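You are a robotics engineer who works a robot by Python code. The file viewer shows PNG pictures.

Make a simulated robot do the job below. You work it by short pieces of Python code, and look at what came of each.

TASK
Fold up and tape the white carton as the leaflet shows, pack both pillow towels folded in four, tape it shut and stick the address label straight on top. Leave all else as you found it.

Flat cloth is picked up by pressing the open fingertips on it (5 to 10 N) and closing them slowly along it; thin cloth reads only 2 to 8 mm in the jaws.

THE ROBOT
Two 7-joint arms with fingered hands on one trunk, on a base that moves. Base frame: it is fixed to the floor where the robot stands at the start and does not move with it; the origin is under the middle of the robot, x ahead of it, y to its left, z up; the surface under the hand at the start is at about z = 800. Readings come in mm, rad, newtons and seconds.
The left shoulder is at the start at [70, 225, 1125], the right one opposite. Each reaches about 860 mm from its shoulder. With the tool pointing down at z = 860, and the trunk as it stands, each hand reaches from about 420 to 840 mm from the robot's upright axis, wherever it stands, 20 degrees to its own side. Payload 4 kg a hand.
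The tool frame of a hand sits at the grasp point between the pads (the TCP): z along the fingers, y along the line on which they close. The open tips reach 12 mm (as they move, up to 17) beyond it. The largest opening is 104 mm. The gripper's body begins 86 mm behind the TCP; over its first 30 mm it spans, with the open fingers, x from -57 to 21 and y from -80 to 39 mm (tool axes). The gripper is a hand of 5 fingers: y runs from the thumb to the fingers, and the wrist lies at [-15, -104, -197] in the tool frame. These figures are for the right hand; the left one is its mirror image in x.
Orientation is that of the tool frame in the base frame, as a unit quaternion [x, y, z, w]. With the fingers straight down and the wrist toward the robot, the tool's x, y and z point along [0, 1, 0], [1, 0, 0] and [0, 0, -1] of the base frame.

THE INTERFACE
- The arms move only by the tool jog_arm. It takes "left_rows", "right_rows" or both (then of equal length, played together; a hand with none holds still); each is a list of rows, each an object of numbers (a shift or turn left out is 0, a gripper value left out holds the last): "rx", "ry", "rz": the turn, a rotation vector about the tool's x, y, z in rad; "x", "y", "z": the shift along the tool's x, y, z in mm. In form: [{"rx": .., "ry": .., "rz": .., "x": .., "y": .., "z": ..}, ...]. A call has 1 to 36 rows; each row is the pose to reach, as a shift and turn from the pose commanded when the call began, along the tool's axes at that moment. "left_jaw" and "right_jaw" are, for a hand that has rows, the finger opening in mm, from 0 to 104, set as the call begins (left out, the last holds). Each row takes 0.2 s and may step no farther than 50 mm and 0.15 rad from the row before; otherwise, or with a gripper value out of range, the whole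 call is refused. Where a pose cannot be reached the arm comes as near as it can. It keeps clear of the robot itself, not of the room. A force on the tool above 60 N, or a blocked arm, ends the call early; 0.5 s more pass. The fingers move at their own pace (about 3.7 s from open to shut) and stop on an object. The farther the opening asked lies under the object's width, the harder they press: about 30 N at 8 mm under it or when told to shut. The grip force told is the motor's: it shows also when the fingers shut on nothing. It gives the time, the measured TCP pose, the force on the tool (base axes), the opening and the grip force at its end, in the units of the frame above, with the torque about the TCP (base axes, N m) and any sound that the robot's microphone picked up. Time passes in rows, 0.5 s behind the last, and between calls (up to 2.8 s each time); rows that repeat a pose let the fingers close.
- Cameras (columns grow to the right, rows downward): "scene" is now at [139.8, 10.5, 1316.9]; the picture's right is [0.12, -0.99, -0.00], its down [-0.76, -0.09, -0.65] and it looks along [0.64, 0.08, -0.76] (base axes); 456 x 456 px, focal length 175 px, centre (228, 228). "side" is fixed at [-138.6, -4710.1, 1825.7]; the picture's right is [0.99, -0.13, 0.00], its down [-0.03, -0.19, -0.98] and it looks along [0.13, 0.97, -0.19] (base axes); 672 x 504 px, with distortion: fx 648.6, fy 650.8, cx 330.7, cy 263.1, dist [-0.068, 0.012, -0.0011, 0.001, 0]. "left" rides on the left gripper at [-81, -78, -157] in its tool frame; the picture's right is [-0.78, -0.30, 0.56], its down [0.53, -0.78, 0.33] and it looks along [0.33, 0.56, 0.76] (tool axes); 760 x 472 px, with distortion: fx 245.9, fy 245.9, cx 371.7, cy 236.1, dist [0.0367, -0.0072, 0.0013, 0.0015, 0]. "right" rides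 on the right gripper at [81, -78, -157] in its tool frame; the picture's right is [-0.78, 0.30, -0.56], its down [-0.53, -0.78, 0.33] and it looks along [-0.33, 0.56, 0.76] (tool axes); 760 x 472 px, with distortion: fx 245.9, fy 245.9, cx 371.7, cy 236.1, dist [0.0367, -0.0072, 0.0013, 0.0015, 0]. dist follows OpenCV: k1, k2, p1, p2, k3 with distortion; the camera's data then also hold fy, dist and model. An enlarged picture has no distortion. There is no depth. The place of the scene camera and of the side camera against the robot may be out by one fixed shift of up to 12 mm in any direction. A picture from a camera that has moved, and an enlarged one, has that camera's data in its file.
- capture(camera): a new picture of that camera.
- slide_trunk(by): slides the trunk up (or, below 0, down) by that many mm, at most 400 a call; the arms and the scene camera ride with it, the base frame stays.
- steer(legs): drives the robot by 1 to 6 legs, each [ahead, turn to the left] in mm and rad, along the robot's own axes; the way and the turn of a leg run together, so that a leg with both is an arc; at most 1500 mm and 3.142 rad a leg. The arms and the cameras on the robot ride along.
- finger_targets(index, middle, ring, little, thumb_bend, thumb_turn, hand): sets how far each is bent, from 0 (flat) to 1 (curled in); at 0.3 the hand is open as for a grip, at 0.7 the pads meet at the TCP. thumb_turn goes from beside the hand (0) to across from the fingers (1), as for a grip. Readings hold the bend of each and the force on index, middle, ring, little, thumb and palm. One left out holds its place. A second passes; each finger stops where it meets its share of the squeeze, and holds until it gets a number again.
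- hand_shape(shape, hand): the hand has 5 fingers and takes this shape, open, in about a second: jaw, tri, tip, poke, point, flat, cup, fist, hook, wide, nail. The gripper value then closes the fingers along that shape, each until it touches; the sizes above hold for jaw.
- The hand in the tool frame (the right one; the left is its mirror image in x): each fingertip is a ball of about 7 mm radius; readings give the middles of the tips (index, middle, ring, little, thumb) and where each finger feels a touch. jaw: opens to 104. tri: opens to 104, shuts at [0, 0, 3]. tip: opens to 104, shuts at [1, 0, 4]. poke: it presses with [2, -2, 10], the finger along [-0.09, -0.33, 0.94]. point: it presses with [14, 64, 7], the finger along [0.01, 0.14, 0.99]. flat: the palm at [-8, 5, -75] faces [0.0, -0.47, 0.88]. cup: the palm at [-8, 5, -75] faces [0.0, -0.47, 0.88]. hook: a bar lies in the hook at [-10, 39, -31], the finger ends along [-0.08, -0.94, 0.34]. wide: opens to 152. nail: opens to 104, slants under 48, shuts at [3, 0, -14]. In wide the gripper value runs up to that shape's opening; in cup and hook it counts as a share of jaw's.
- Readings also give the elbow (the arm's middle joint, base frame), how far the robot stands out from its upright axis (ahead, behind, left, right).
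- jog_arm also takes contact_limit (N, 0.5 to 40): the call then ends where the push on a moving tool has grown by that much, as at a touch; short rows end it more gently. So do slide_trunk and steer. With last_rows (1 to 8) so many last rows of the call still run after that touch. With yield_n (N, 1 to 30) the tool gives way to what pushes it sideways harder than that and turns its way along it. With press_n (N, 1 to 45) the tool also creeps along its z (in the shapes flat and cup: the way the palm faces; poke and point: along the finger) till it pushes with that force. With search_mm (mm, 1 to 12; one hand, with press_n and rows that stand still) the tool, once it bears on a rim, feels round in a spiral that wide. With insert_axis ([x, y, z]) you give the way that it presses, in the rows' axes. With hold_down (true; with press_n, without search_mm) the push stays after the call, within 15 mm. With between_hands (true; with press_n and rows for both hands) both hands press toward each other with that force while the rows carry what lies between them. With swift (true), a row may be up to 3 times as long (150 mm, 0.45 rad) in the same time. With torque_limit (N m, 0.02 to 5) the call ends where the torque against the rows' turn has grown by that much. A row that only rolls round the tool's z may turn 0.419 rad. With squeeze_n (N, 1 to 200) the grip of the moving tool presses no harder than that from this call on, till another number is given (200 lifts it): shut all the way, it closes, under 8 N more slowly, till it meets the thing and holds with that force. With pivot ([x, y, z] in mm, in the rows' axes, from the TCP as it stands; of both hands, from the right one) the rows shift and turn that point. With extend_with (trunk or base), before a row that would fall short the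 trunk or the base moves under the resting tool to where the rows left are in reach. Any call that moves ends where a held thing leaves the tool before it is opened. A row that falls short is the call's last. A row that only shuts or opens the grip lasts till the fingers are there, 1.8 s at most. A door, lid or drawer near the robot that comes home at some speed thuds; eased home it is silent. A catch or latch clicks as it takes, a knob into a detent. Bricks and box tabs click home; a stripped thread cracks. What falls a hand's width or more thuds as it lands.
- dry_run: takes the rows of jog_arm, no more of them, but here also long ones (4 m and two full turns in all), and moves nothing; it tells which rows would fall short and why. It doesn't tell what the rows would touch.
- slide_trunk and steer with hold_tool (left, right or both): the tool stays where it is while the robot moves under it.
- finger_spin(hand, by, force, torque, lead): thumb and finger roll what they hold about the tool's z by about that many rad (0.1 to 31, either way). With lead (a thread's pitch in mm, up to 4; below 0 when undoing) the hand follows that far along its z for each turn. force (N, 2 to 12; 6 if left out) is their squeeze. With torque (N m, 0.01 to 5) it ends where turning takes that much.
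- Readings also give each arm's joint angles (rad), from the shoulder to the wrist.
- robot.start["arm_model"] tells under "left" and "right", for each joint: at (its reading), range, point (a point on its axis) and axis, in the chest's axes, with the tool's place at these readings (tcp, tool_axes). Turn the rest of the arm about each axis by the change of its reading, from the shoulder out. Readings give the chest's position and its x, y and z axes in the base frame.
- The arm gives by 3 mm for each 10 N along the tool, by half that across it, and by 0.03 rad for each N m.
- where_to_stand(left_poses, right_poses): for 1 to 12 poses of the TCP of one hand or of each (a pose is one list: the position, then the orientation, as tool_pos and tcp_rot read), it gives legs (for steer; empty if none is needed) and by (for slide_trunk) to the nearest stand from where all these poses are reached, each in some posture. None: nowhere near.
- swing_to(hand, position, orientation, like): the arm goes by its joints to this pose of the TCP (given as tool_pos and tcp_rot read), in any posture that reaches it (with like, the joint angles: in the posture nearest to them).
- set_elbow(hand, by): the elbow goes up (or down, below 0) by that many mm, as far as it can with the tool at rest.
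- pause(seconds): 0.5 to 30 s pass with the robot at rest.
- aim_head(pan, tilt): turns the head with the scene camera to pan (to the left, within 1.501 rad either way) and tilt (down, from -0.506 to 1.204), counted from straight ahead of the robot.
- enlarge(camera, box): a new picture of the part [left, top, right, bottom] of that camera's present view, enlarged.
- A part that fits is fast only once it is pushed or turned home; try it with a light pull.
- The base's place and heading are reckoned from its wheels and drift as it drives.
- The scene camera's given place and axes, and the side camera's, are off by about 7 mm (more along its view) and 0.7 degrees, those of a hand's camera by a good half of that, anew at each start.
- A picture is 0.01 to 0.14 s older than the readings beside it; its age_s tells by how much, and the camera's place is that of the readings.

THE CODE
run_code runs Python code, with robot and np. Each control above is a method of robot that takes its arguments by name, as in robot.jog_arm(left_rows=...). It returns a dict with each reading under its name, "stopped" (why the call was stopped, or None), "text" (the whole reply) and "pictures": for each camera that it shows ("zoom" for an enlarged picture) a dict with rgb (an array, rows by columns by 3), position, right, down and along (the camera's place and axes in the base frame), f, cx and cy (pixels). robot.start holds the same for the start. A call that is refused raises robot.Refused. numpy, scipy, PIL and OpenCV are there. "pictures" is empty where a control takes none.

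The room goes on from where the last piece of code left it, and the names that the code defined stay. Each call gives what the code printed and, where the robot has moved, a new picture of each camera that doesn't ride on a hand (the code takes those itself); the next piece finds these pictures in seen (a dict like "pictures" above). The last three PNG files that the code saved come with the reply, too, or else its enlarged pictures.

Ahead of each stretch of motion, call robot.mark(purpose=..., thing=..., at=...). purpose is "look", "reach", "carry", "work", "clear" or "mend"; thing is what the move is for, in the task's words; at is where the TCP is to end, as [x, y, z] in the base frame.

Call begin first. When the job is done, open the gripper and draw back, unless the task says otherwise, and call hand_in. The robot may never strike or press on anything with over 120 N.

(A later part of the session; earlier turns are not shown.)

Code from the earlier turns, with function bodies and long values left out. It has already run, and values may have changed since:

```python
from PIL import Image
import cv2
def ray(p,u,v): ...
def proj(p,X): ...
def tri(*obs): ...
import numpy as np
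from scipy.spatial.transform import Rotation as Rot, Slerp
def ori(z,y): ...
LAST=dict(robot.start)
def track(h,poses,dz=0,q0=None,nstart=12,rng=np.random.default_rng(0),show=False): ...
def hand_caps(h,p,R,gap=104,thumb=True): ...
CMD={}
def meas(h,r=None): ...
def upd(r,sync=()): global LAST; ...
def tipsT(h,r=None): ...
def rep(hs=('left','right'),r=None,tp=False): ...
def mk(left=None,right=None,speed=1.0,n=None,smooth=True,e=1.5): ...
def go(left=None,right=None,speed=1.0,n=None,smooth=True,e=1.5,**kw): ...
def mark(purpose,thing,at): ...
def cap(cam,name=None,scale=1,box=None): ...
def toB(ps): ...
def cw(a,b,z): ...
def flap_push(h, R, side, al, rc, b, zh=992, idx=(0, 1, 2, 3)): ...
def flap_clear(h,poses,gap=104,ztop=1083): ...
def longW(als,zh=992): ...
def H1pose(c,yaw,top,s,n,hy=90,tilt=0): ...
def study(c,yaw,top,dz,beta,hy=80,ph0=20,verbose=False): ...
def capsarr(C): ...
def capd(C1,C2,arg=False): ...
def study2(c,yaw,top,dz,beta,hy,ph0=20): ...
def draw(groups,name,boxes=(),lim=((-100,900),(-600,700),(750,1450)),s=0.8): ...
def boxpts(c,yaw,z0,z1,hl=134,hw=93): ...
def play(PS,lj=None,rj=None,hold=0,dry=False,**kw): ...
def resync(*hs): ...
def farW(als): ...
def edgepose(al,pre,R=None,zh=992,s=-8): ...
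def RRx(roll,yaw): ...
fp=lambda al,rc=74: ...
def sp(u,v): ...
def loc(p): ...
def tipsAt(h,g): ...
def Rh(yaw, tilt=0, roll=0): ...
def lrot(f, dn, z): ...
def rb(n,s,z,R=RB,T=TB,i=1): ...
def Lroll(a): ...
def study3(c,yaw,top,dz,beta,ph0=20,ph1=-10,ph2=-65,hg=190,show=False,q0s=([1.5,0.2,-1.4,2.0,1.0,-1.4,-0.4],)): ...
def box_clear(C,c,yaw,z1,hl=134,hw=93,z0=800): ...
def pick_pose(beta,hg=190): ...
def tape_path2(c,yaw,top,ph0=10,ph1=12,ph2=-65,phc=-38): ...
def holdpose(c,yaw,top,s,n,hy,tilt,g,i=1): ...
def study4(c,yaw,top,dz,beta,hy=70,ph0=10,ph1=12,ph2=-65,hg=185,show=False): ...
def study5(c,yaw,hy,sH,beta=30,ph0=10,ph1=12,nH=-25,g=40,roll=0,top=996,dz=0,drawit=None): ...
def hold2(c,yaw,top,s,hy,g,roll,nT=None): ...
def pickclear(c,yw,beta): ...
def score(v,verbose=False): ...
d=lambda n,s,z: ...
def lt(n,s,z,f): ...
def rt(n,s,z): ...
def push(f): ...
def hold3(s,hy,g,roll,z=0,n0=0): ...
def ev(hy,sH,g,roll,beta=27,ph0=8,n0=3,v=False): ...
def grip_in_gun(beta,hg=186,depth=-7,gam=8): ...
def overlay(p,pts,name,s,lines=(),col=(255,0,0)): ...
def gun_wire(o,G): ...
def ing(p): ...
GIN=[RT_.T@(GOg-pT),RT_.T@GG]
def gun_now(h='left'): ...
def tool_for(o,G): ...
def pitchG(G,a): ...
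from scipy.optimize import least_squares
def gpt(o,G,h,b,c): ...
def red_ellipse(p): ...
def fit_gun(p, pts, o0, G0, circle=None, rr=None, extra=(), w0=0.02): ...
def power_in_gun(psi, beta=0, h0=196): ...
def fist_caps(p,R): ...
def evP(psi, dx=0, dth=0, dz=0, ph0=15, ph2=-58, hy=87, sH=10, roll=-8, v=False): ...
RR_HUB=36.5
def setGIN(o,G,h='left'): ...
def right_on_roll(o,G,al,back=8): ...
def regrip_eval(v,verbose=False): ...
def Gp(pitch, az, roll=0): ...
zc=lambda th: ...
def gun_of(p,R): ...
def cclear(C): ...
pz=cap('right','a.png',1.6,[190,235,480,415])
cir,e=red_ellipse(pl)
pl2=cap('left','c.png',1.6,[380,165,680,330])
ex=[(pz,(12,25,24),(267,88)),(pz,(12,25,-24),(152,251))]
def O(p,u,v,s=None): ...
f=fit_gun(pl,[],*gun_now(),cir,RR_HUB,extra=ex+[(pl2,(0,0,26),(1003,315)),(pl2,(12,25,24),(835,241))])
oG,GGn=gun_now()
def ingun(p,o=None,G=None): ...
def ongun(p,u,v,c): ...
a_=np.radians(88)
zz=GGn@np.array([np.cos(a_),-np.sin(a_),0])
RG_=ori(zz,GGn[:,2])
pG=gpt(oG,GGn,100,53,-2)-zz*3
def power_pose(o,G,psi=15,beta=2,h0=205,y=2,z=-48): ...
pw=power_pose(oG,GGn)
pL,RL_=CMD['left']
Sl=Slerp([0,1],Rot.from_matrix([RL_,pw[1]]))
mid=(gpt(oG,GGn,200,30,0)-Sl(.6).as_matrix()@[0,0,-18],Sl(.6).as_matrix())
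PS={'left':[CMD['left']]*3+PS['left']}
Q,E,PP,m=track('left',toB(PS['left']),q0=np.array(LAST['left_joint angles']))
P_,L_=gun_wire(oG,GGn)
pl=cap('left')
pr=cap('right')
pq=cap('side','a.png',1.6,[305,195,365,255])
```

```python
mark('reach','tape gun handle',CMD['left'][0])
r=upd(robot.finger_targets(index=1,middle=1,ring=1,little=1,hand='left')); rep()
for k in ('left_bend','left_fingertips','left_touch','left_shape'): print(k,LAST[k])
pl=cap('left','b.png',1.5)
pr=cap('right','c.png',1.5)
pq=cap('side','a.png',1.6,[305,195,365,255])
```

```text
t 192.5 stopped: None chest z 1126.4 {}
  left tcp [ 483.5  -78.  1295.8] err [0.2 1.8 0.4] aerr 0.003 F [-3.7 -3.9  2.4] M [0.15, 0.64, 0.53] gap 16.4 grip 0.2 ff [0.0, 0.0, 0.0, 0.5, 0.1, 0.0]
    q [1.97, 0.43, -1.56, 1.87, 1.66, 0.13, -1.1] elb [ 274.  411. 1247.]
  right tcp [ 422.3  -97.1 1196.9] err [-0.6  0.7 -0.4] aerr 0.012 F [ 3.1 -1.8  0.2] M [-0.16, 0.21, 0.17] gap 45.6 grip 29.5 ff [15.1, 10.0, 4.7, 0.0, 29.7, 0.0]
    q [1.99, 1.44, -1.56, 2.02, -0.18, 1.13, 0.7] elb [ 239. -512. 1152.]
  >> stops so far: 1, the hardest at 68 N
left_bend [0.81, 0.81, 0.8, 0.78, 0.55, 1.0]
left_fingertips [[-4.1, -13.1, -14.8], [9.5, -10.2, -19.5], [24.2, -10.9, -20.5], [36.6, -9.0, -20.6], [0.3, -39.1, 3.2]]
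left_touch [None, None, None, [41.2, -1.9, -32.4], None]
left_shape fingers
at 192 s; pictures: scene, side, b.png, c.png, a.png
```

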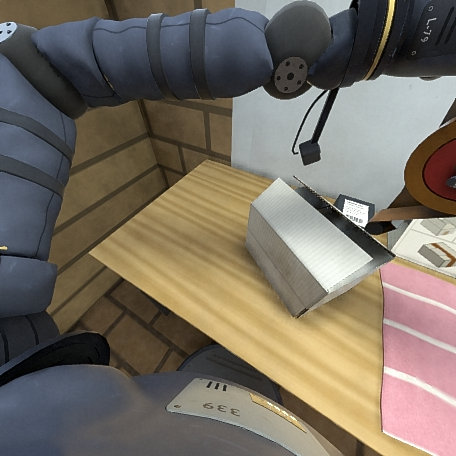

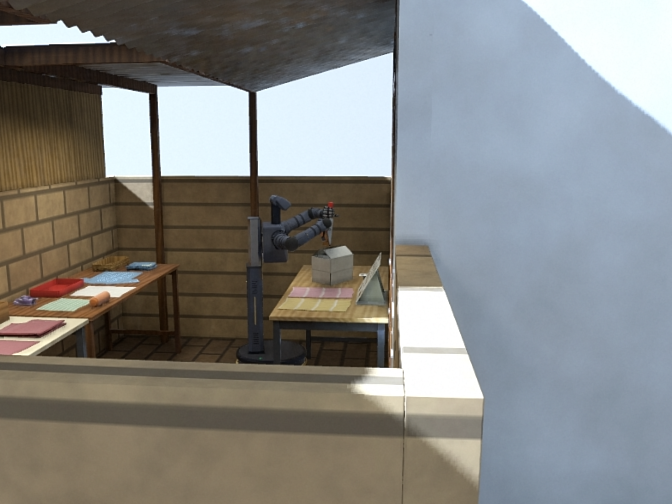

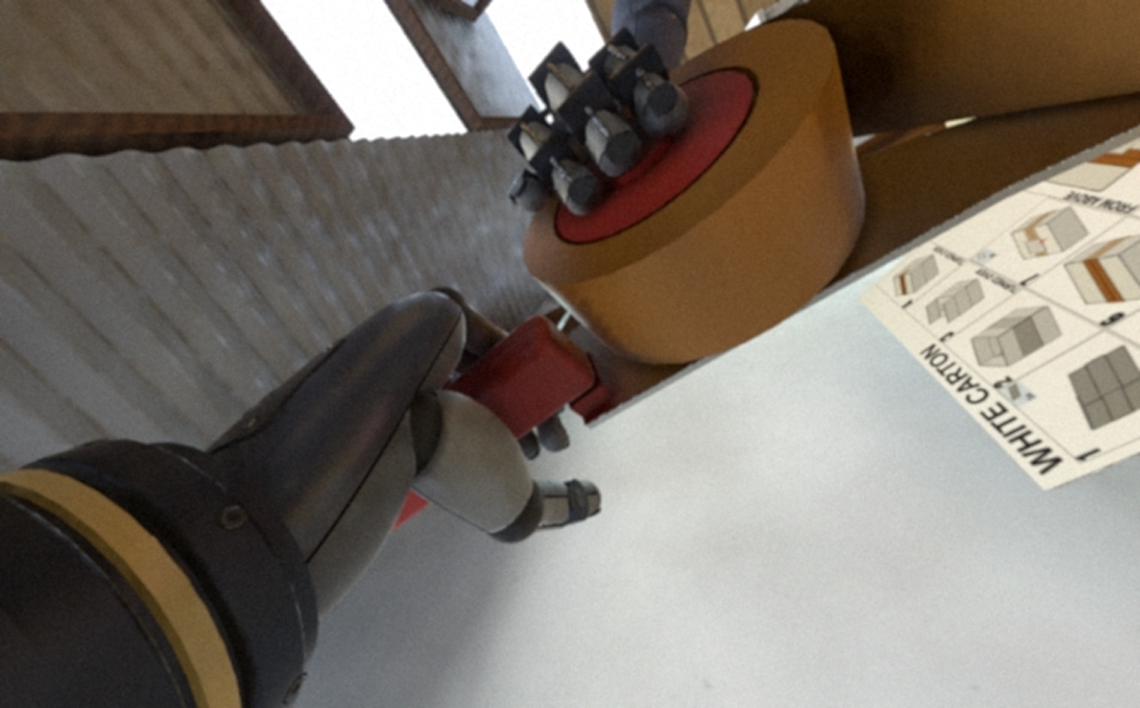

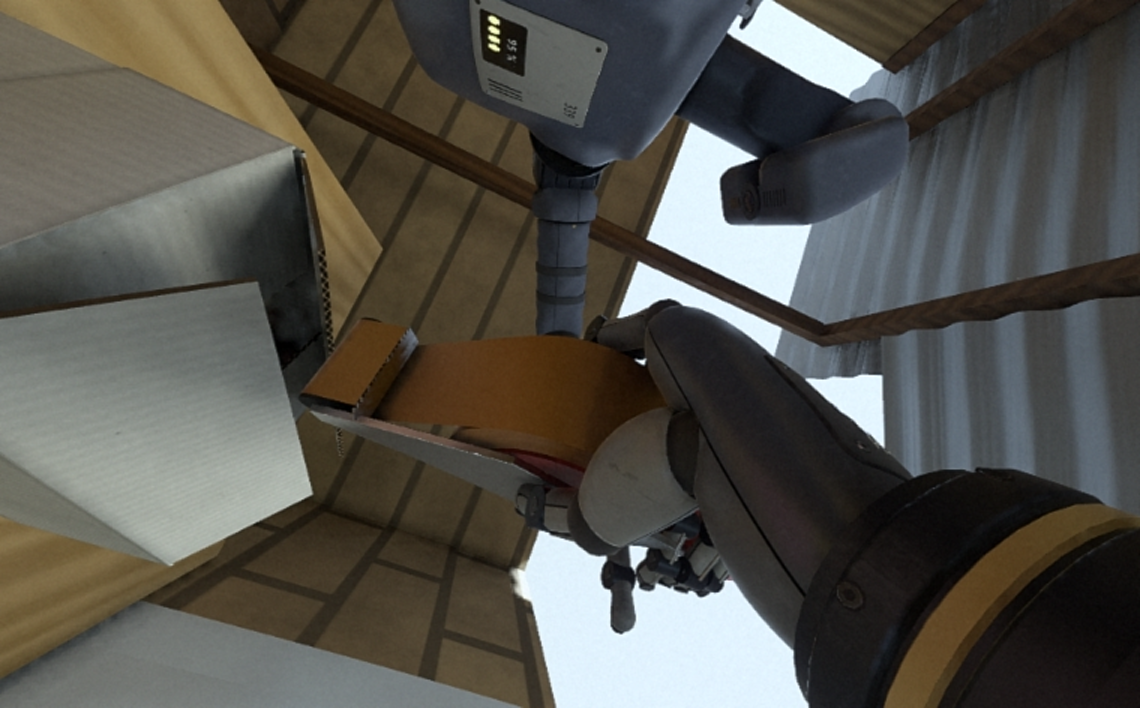

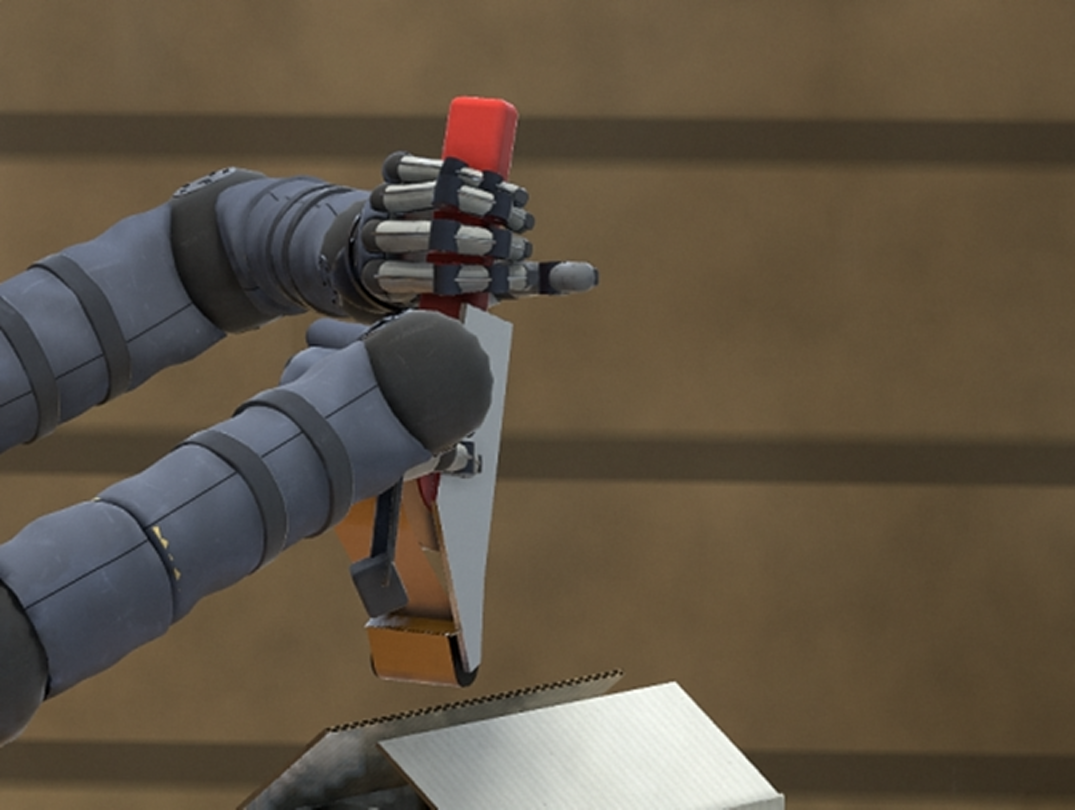

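```python
pL,RL_=CMD['left']
r=go(left=[(pL+RL_@[0,-4,6],RL_)],n=3,hold=2); rep()
for k in ('left_bend','left_fingertips','left_touch','left_shape'): print(k,LAST[k])
pl=cap('left','b.png',1.5)
pr=cap('right','c.png',1.5)
pq=cap('side','a.png',1.6,[305,195,365,255])
```

```text
t 194.0 stopped: None chest z 1126.3 {}
  left tcp [ 490.8  -79.3 1295.2] err [0.3 1.1 0.4] aerr 0.001 F [-0.7 -1.5  4.2] M [0.1, 0.72, 0.08] gap 34.2 grip 15.6 ff [0.1, 7.2, 10.3, 0.0, 0.0, 13.9]
    q [2.0, 0.42, -1.6, 1.84, 1.54, 0.16, -0.97] elb [ 272.  408. 1255.]
  right tcp [ 421.8  -96.9 1196.7] err [-1.1  0.9 -0.6] aerr 0.016 F [ 1.8 -0.9 -1.1] M [-0.34, 0.13, 0.46] gap 45.2 grip 29.1 ff [14.9, 10.6, 5.4, 0.8, 29.5, 0.1]
    q [1.99, 1.44, -1.56, 2.02, -0.18, 1.14, 0.7] elb [ 239. -510. 1152.]
  >> left joints allow a turn about the tool's z of: [1.396, -2.793]
  >> stops so far: 1, the hardest at 68 N
left_bend [0.91, 0.93, 0.92, 0.87, 0.4, 1.0]
left_fingertips [[-3.9, -16.5, -41.8], [9.0, -16.2, -46.6], [23.1, -21.5, -48.5], [31.3, -25.4, -38.6], [0.3, -39.1, 3.2]]
left_touch [None, [8.5, -13.9, -50.4], [24.1, -19.0, -50.0], None, None]
left_shape fingers
at 194 s; pictures: scene, side, b.png, c.png, a.png
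```

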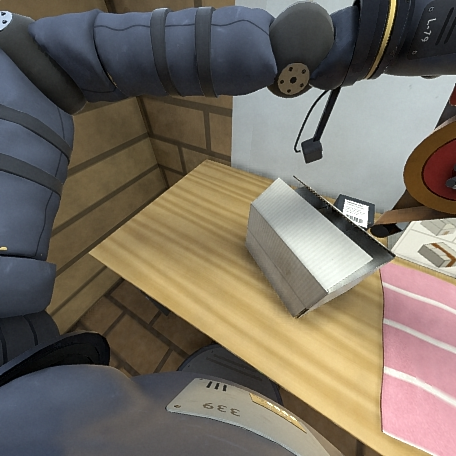

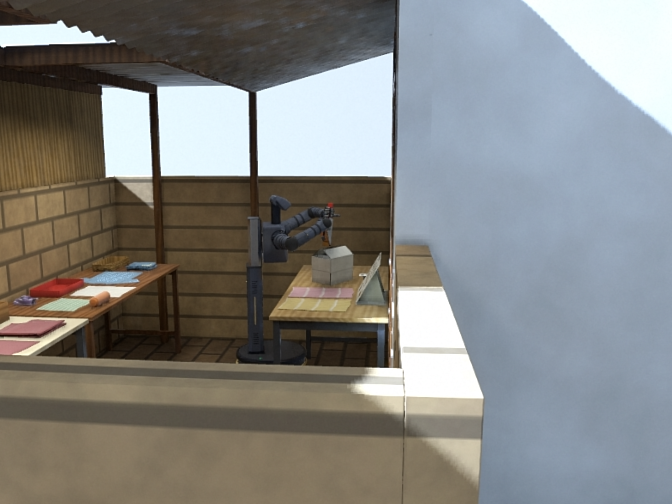

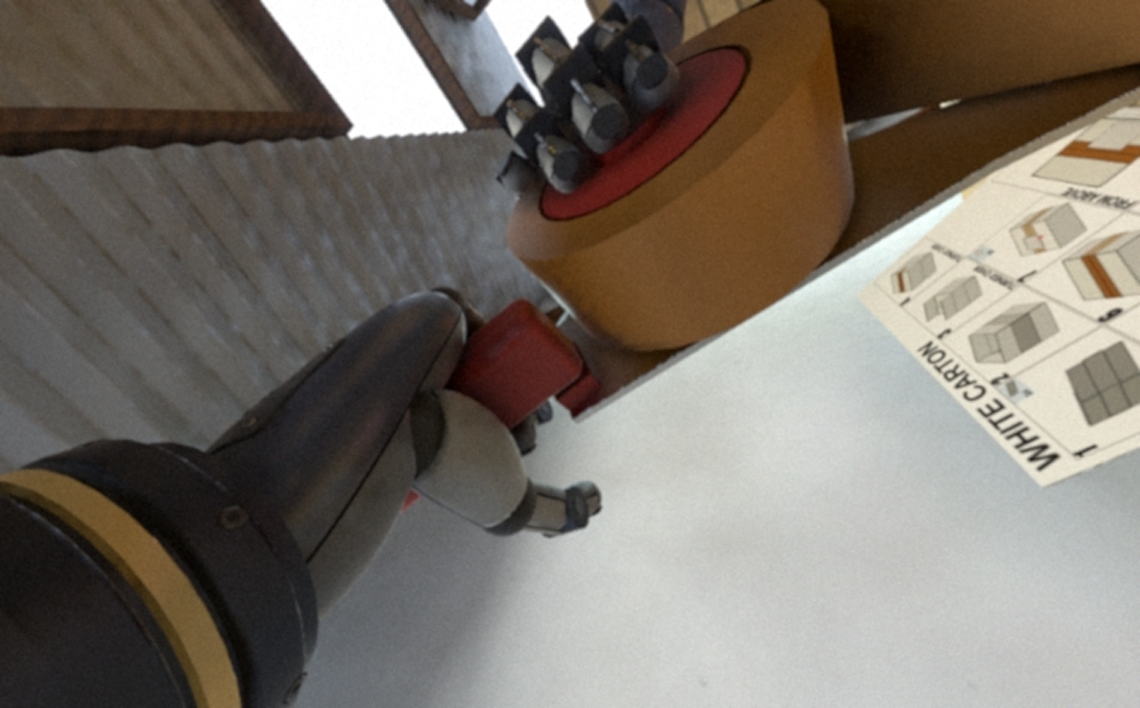

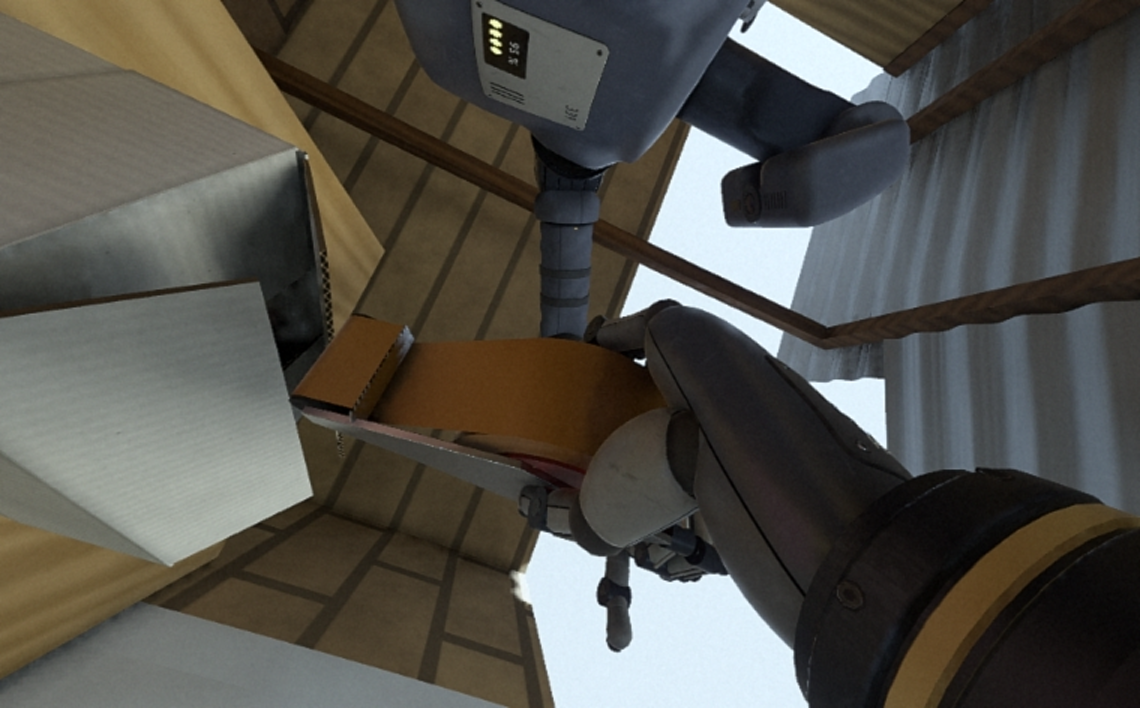

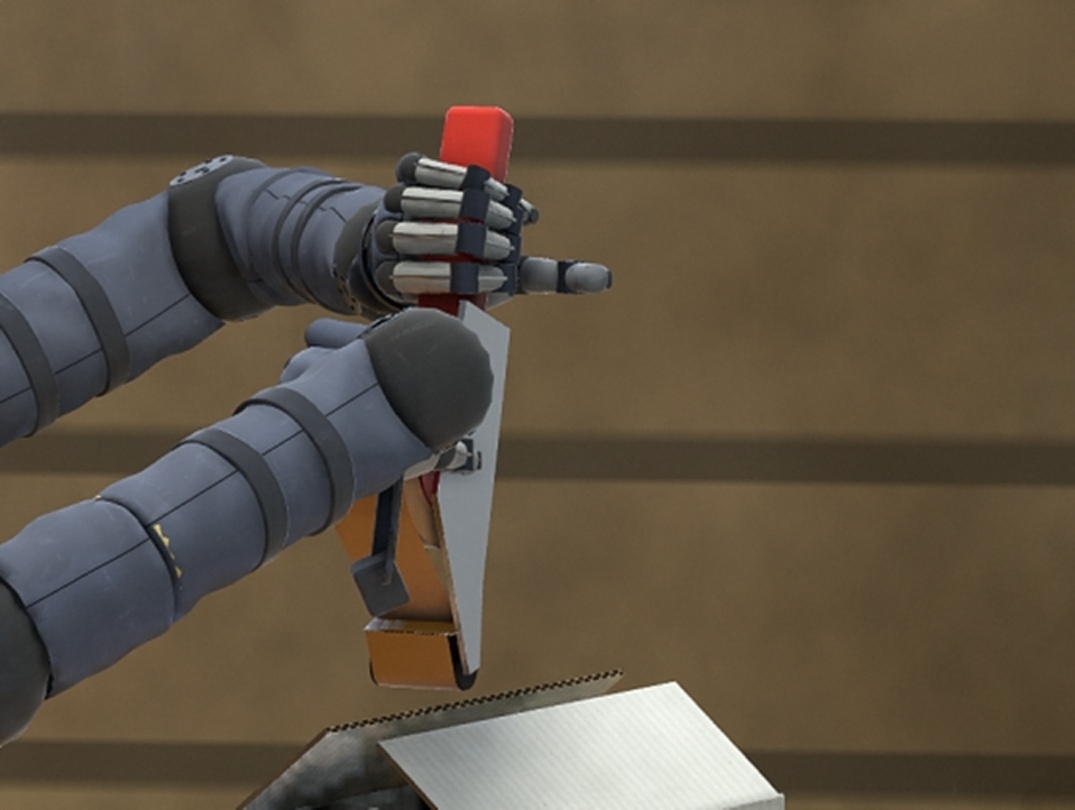

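```python
r=upd(robot.finger_targets(index=1,middle=1,ring=1,little=1,hand='left')); rep()
for k in ('left_bend','left_fingertips','left_touch','left_shape'): print(k,LAST[k])
pl=cap('left','b.png',1.6,[230,150,450,330])
pr=cap('right','c.png',1.6,[370,310,520,440])
pq=cap('side','a.png',1.6,[315,195,345,225])
```

```text
t 194.9 stopped: None chest z 1126.3 {}
  left tcp [ 491.5  -79.3 1295.3] err [1.  1.  0.5] aerr 0.004 F [ 0.1 -2.4  4.1] M [0.03, 0.67, 0.14] gap 39.8 grip 27.5 ff [9.6, 8.5, 11.8, 0.0, 0.1, 25.5]
    q [2.0, 0.42, -1.6, 1.84, 1.55, 0.16, -0.97] elb [ 273.  407. 1254.]
  right tcp [ 421.6  -96.6 1196.6] err [-1.3  1.2 -0.7] aerr 0.017 F [ 1.1 -0.1 -0.8] M [-0.34, 0.12, 0.47] gap 45.2 grip 29.9 ff [15.4, 10.7, 5.2, 0.6, 28.8, 0.0]
    q [1.99, 1.44, -1.56, 2.02, -0.18, 1.14, 0.7] elb [ 240. -510. 1153.]
  >> stops so far: 1, the hardest at 68 N
left_bend [0.93, 0.94, 0.93, 0.88, 0.41, 1.0]
left_fingertips [[-4.6, -13.0, -46.7], [9.1, -14.8, -45.7], [22.9, -20.2, -47.8], [32.8, -20.5, -43.3], [0.3, -39.1, 3.2]]
left_touch [[-3.2, -14.0, -49.4], [9.3, -13.3, -51.5], [24.3, -18.8, -50.6], None, None]
left_shape fingers
at 195 s; pictures: scene, side, b.png, c.png, a.png
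```

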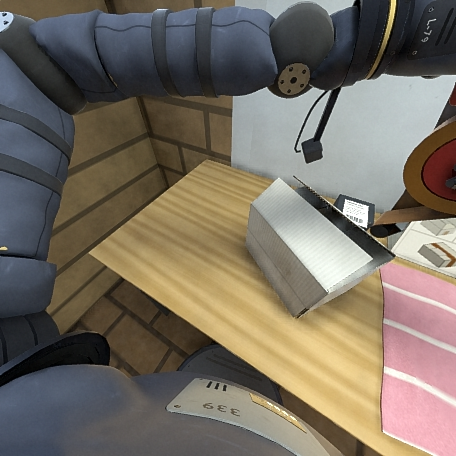

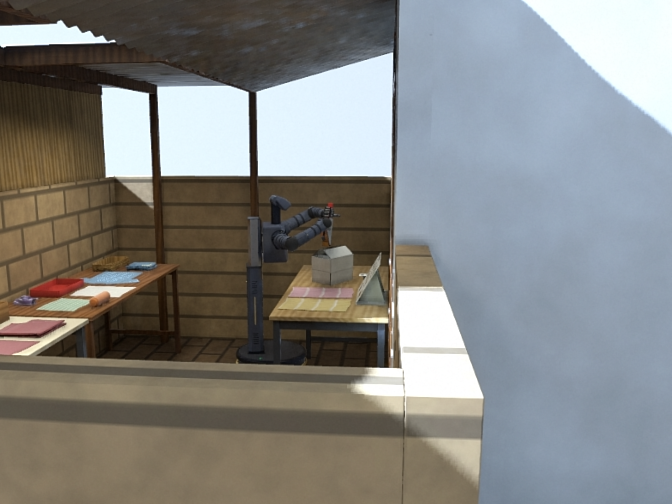

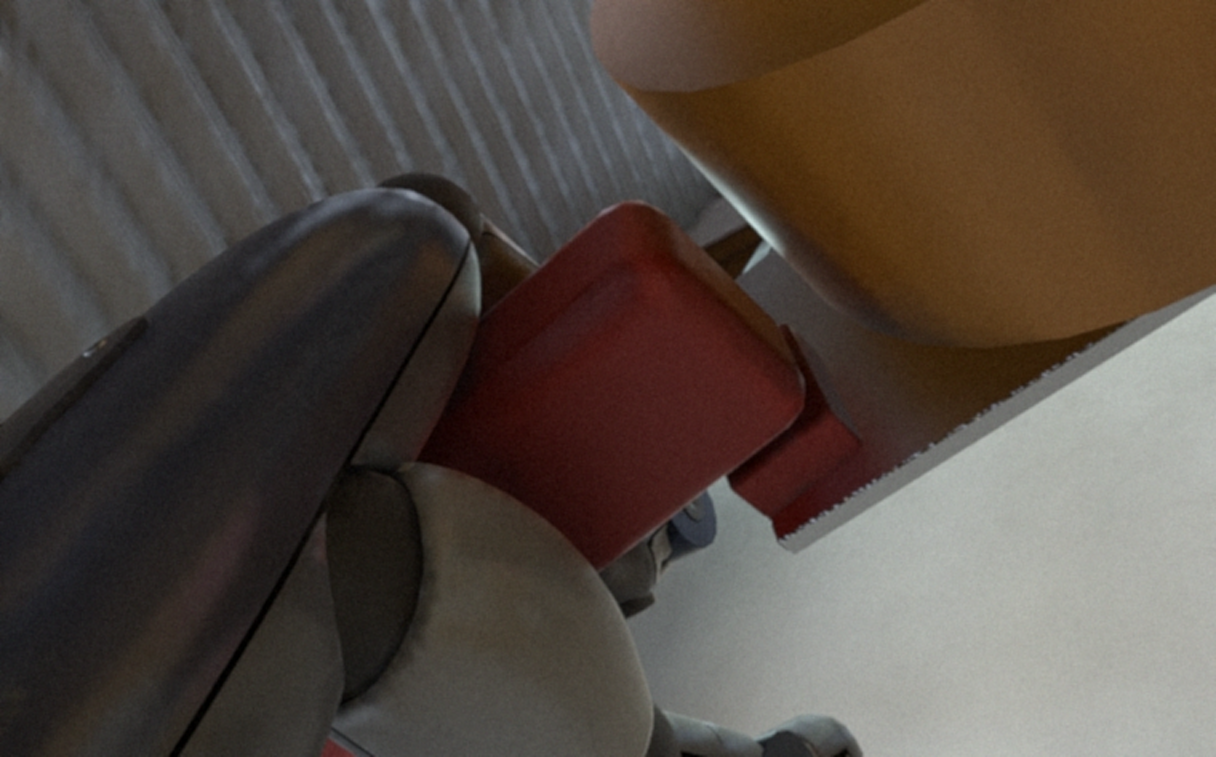

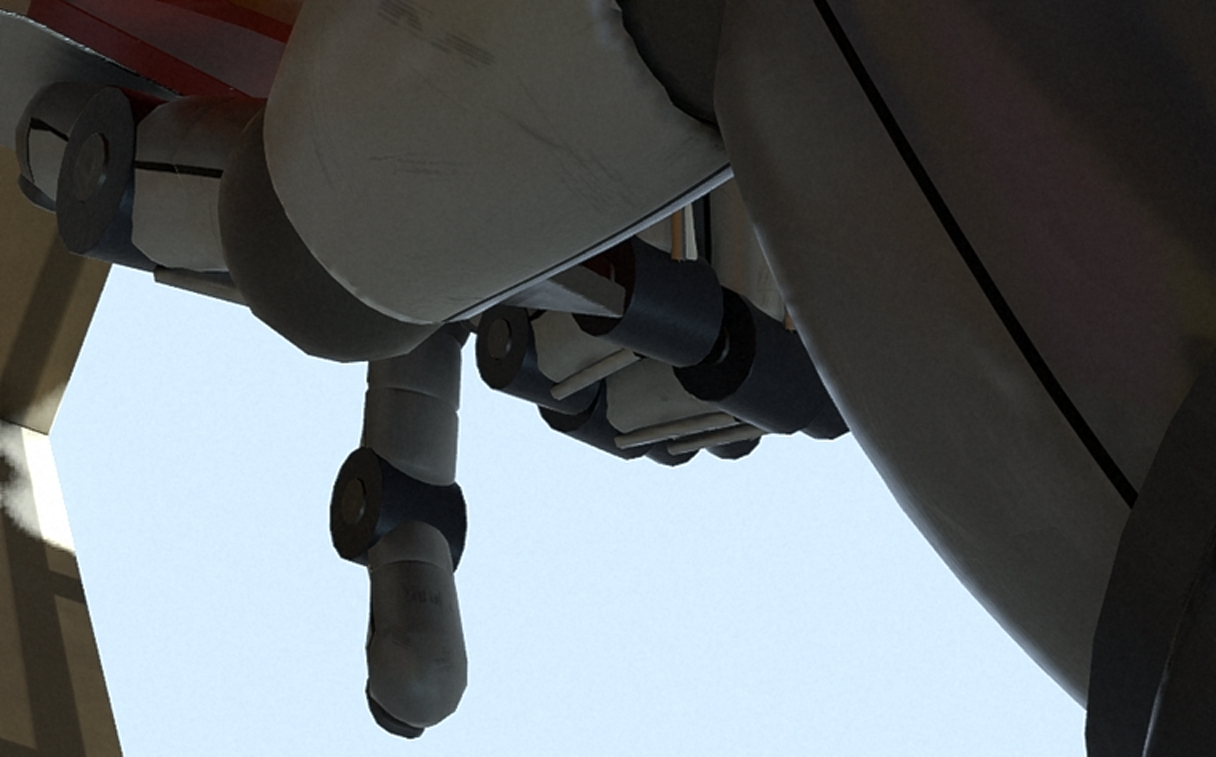

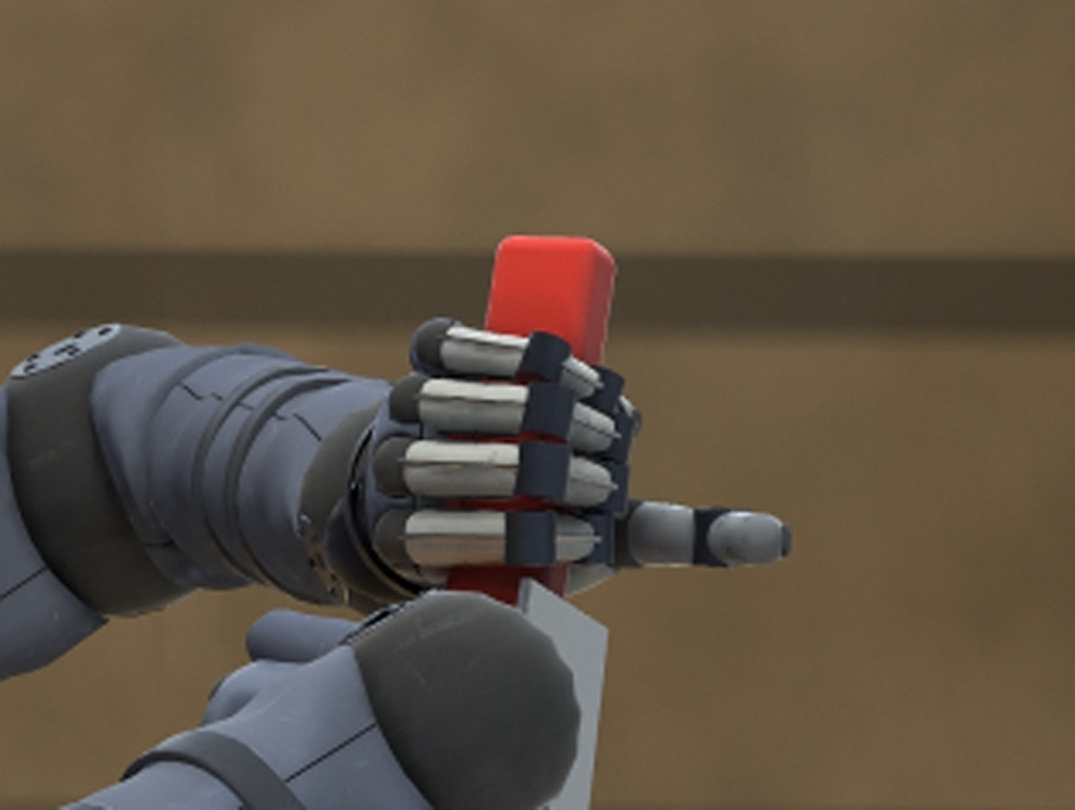

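```python
pR,RR_=CMD['right']
mark('clear','tape gun',pR-RR_[:,2]*80)
PS=mk(right=[(pR-RR_[:,2]*80,RR_)],n=5); PS={'right':[CMD['right']]*3+PS['right']}
r=play(PS,rj=76); rep()
for k in ('left_bend','left_fingertips','left_touch','left_shape'): print(k,LAST[k])
ps=cap('scene','a.png',2.4,[306,100,456,250])
pr=cap('right','c.png',1.6,[170,215,490,415]); pr['S']=1.6
pq=cap('side','b.png',1.6,[305,195,365,255])
```

```text
t 198.5 stopped: None chest z 1126.3 {}
  left tcp [ 491.   -78.5 1294.6] err [ 0.5  1.8 -0.2] aerr 0.012 F [-2.2 -3.1  3.1] M [0.18, 0.36, 0.34] gap 40.8 grip 25.2 ff [7.9, 7.4, 10.8, 0.0, 0.0, 24.5]
    q [2.0, 0.42, -1.6, 1.85, 1.55, 0.16, -0.98] elb [ 273.  408. 1253.]
  right tcp [ 392.8 -168.4 1219.5] err [-0.8  0.6  0.7] aerr 0.008 F [ 2.9 -0.5  1.3] M [-0.14, 0.27, 0.19] gap 76.8 grip 0.1 ff [0.0, 0.0, 0.0, 0.0, 0.0, 0.0]
    q [2.03, 1.61, -1.48, 1.99, -0.14, 1.35, 0.78] elb [ 191. -527. 1132.]
  >> right joints allow a turn about the tool's z of: [1.745, -2.618]
  >> stops so far: 1, the hardest at 68 N
left_bend [0.94, 0.94, 0.93, 0.89, 0.41, 1.0]
left_fingertips [[-5.3, -14.7, -46.8], [9.4, -15.4, -46.6], [22.9, -18.8, -49.5], [32.9, -20.5, -44.4], [0.3, -39.1, 3.2]]
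left_touch [[-4.8, -13.1, -51.5], [8.5, -13.9, -51.0], [22.9, -18.6, -51.3], None, None]
left_shape fingers
at 199 s; pictures: scene, side, a.png, c.png, b.png
```

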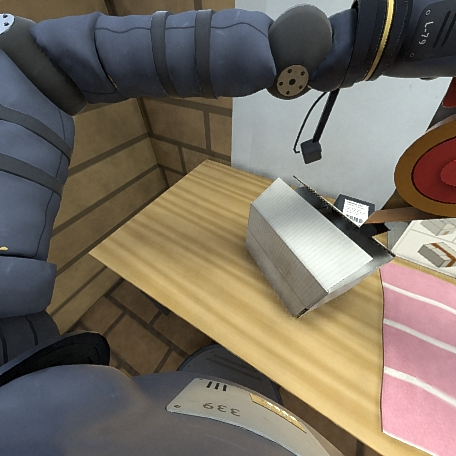

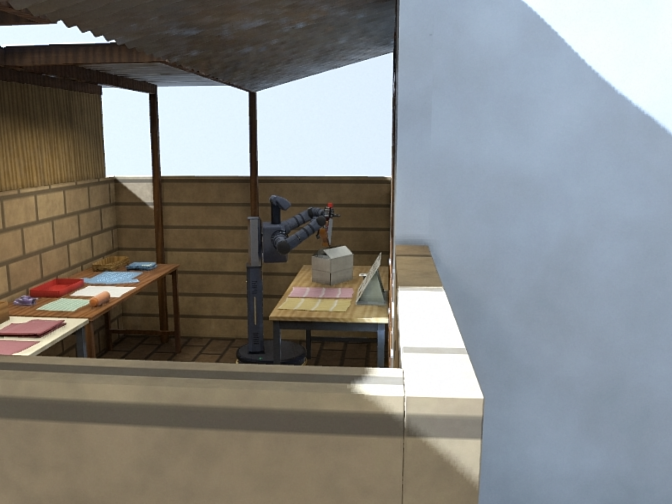

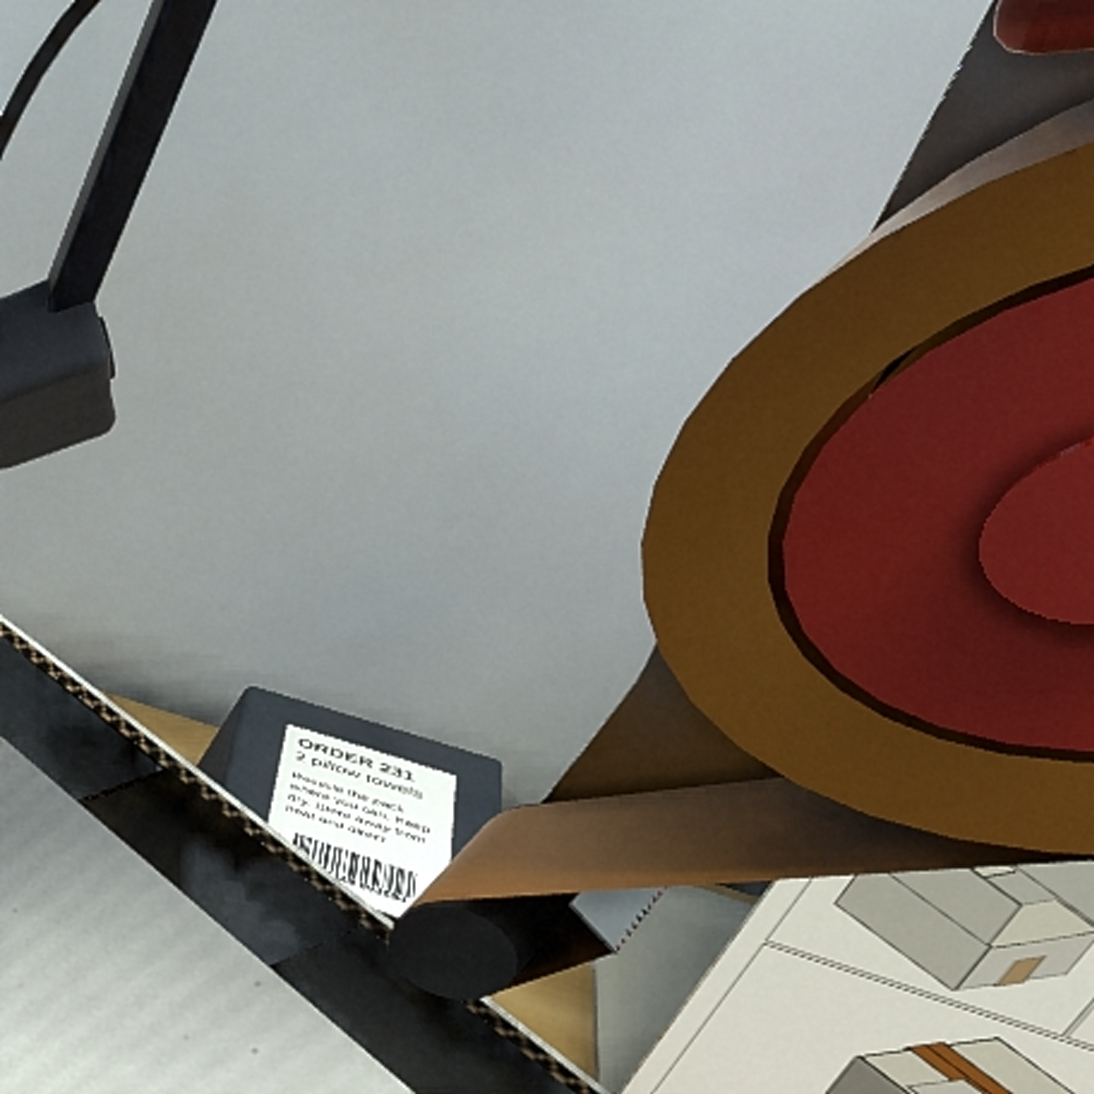

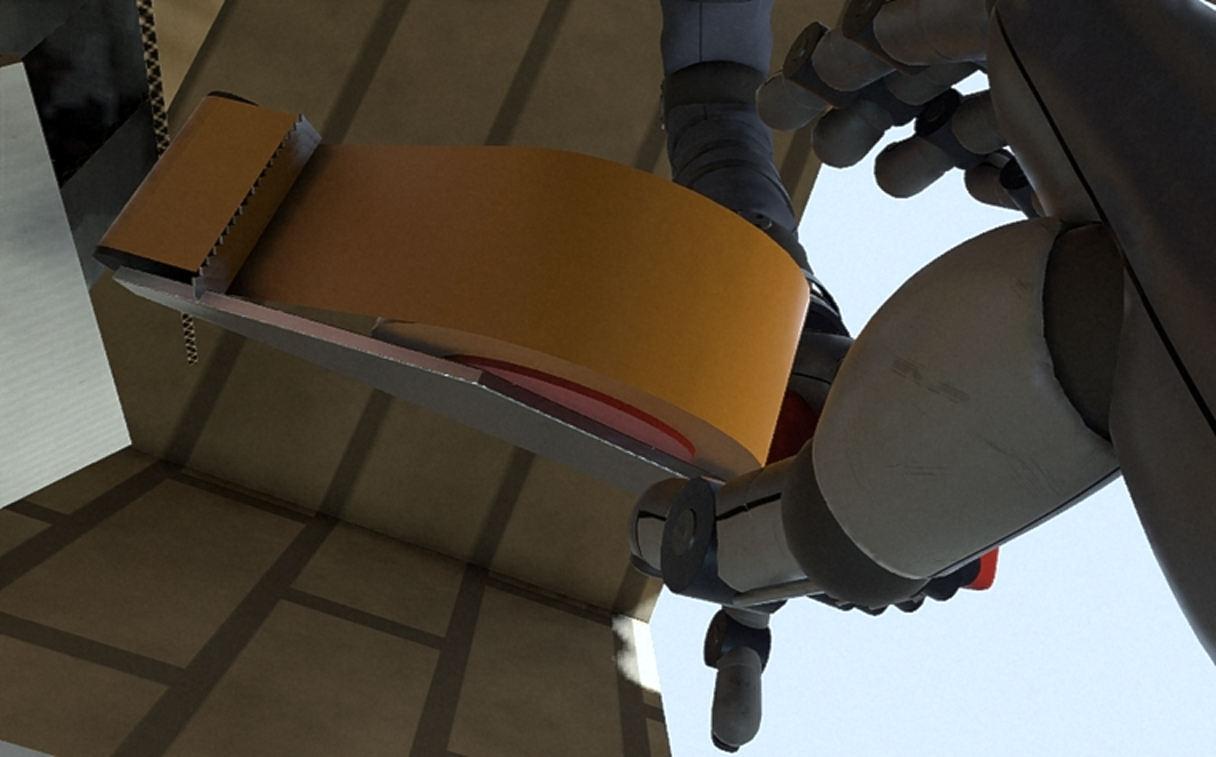

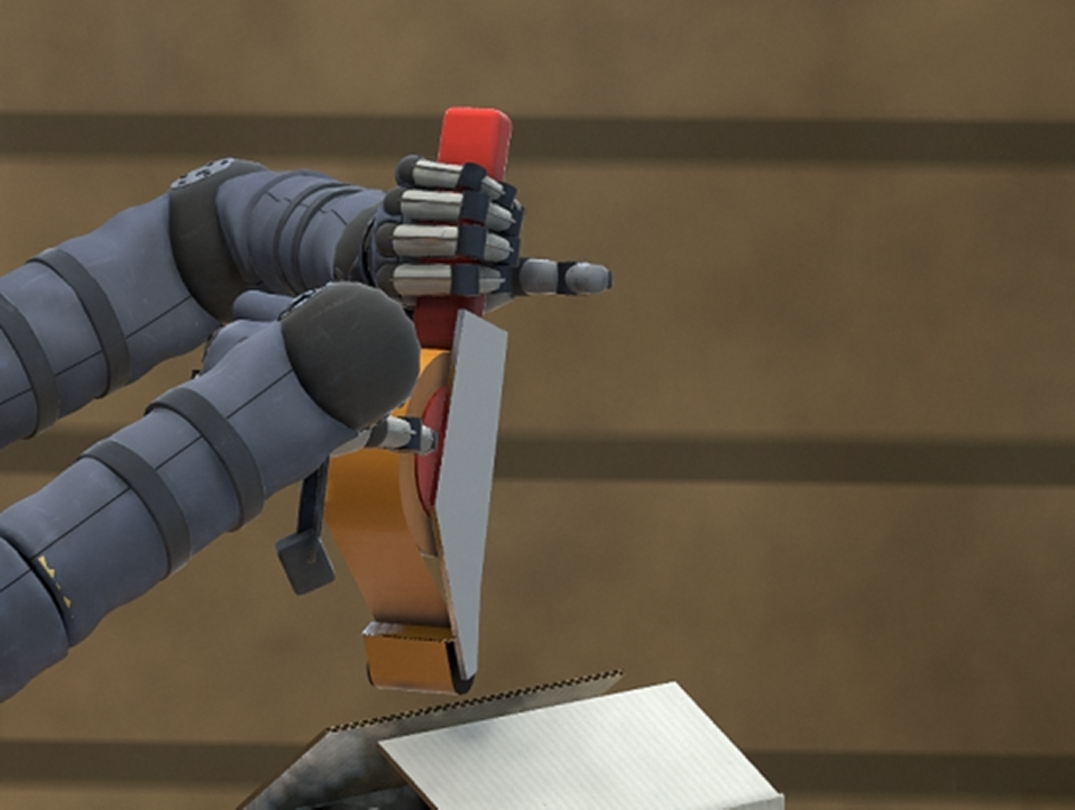

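```python
def fit_gun2(obs,o0,G0,prior=0.02,wp=None):
    def pose(x):
        R=Rot.from_rotvec(x[:3]/100).as_matrix(); return o0+x[3:],R@G0
    def res(x):
        o,G=pose(x); out=[]
        for q,g,uv in obs:
            _,u,v=O(q,*uv); a,d_=ray(q,u,v); X=gpt(o,G,*g)-a; e=X-d_*(X@d_); out+=list(e*(0.5 if q['cam']=='side' else 1))
        if wp is not None: out+=list((gpt(o,G,215,31,0)-wp)*0.3)
        return np.r_[out,x[:3]*prior]
    s=least_squares(res,np.zeros(6)); return (*pose(s.x),s.x.round(1),np.linalg.norm(s.fun[:3*len(obs)].reshape(-1,3),axis=1).round(1))
pl=cap('left','a.png',1.5)
obs=[(ps,(0,0,26),(451,950)),(ps,(12,25,24),(617,950)),(pr,(12,25,24),(301,115)),(pr,(12,25,-24),(198,277)),(pr,(77,56,-29.5),(478,381)),
     (pq,(12,25,24),(364,633)),(pq,(12,25,-24),(452,643)),(pq,(77,56,-29.5),(436,512)),(pq,(181,16,-29.5),(506,332)),(pq,(181,64,-29.5),(463,313)),(pq,(293,31,0),(477,112))]
f=fit_gun2(obs,oG,GGn); print(f[2],f[3])
cir,e=red_ellipse(pl); print(e)
f2=fit_gun(pl,[],f[0],f[1],cir,RR_HUB,extra=obs[:5],w0=.05); print(f2[2],f2[3])
for g in (f,f2):
    setGIN(g[0],g[1]); print(g[0].round(1),GIN[1].round(2).tolist(),(GIN[0]+GIN[1]@[-215,31,0]).round(1))
```

```text
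[-9.4 -0.8 -7.4 -2.2 -0.4 -6.8] [1.1 1.5 4.  1.1 2.3 1.5 4.4 0.9 0.4 1.3 0.8]
((430.082275390625, 79.95804595947266), (49.53056716918945, 188.84596252441406), 48.85661315917969)
[-0.1  3.1 12.2 -0.3  5.4  0.9] 11.3
[ 427.   -67.3 1080.2] [[-1.0, 0.09, 0.02], [0.09, 0.98, 0.18], [-0.0, 0.18, -0.98]] [  5.4  -6.3 -66. ]
[ 424.2  -63.8 1081.6] [[-0.99, 0.1, 0.02], [0.1, 0.95, 0.3], [0.01, 0.3, -0.95]] [  7.4 -10.3 -69.8]
at 199 s; pictures: a.png
```

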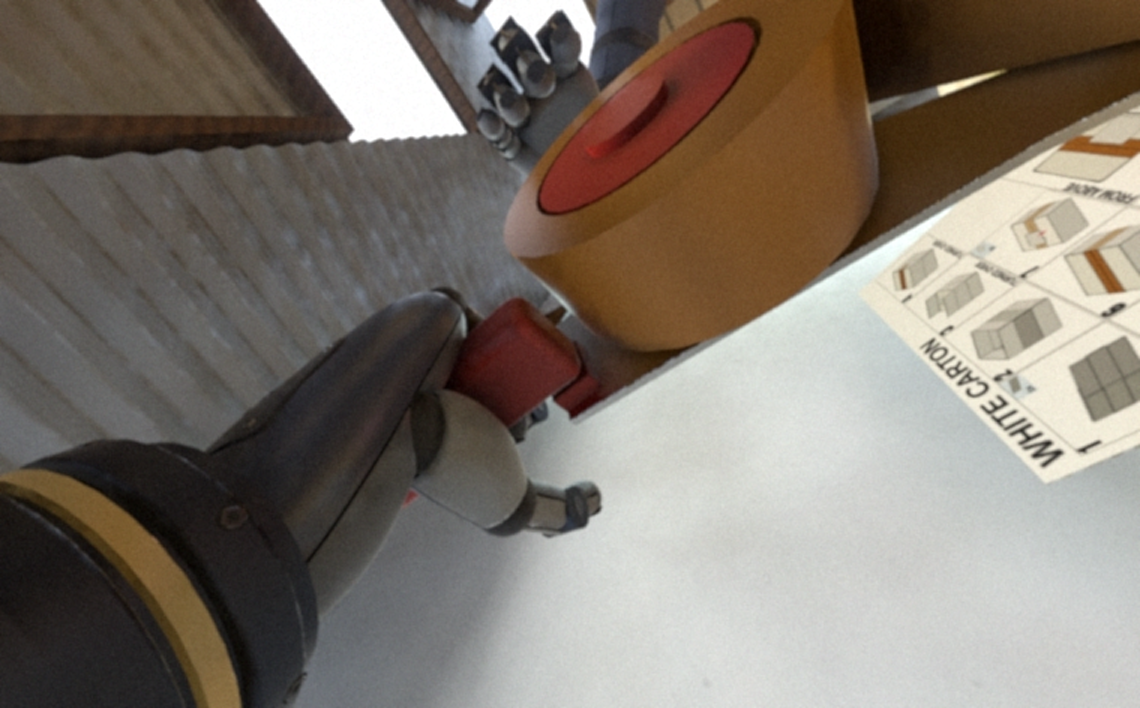

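```python
from scipy.spatial import cKDTree
def curve_d(p,P3,uv):
    c=proj(p,P3); a=c[:-1]; b=c[1:]; d=b-a
    t=np.clip(((uv[:,None]-a[None])*d[None]).sum(-1)/((d*d).sum(-1)+1e-9),0,1)
    return np.linalg.norm(uv[:,None]-a[None]-t[...,None]*d[None],axis=-1).min(1)
def circ3(o,G,h,b,c,r): return np.array([gpt(o,G,h+r*np.cos(t),b+r*np.sin(t),c) for t in np.linspace(0,2*np.pi,90)])
def fit_gun3(obs,curves,o0,G0,prior=0.02,free=False):
    def pose(x):
        R=Rot.from_rotvec(x[:3]/100).as_matrix(); return o0+x[3:6],R@G0
    def res(x):
        o,G=pose(x); out=[]
        for q,g,uv in obs:
            _,u,v=O(q,*uv); a,d_=ray(q,u,v); X=gpt(o,G,*g)-a; e=X-d_*(X@d_); out+=list(e*(0.5 if q['cam']=='side' else 1))
        for q,(h,b,c,r),uv in curves:
            dist=np.linalg.norm(gpt(o,G,h,b,c)-q['position'])
            out+=list(curve_d(q,circ3(o,G,h,b,c,r),uv)*dist/q['f']*np.sqrt(8/len(uv)))
        return np.r_[out,x[:3]*prior]
    s=least_squares(res,np.zeros(6),loss='soft_l1',f_scale=1.5); return (*pose(s.x),s.x.round(1),np.linalg.norm(s.fun[:3*len(obs)].reshape(-1,3),axis=1).round(1),s.fun[3*len(obs):-3].max().round(1) if curves else 0)
def UV(p,L): return np.array([O(p,*x)[1:] for x in L])
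curves=[(pl,(105,60,24.5,36.5),cir[::8]),(ps,(105,60,24.5,36.5),UV(ps,[(1090,280),(960,330),(870,400),(795,495),(785,560),(830,665),(940,730),(1090,750)])),
        (ps,(105,60,24,54),UV(ps,[(1090,140),(870,242),(735,360),(655,485),(643,560),(690,695),(850,805),(1090,850)]))]
f=fit_gun3(obs,curves,*f[:2]); print(f[2:])
setGIN(f[0],f[1]); print(f[0].round(1),GIN[1].round(2).tolist(),(GIN[0]+GIN[1]@[-215,31,0]).round(1))
_proj=proj
def overlay(p,pts,name,s,lines=(),col=(255,0,0)):
    im=cv2.resize(p['raw']['rgb'],None,fx=s,fy=s,interpolation=cv2.INTER_CUBIC).copy(); pts=np.array(pts)
    def ok(P):
        X=P-p['position']; return X@np.array(p['along'])>0.42*np.linalg.norm(X,axis=1)
    uv=(proj(p,pts)+.5)*s-.5
    for q,k in zip(uv,ok(pts)):
        if k: cv2.circle(im,(int(round(q[0])),int(round(q[1]))),3,col,1)
    for a,b in lines:
        P=np.linspace(pts[a],pts[b],12); P=P[ok(P)]
        if len(P)>1: cv2.polylines(im,[((proj(p,P)+.5)*s-.5).round().astype(np.int32)],False,(0,255,0),1)
    Image.fromarray(im).save(name)
P_,L_=gun_wire(*gun_now()); overlay(pl,P_,'a.png',1.5,L_); overlay(ps,P_,'b.png',2.4,L_); overlay(pr,P_,'c.png',1.6,L_)
```

```text
(array([ 0.6,  3. , 13. , -3. ,  4.5,  1. ]), array([2.4, 0.7, 4.5, 3.3, 5.4, 2.1, 3.7, 2.5, 0.9, 1.7, 0.6]), np.float64(2.0))
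[ 424.1  -62.8 1081.2] [[-1.0, 0.09, 0.02], [0.09, 0.95, 0.31], [0.01, 0.31, -0.95]] [  7.2  -9.5 -70. ]
at 199 s; pictures: a.png, b.png, c.png
```

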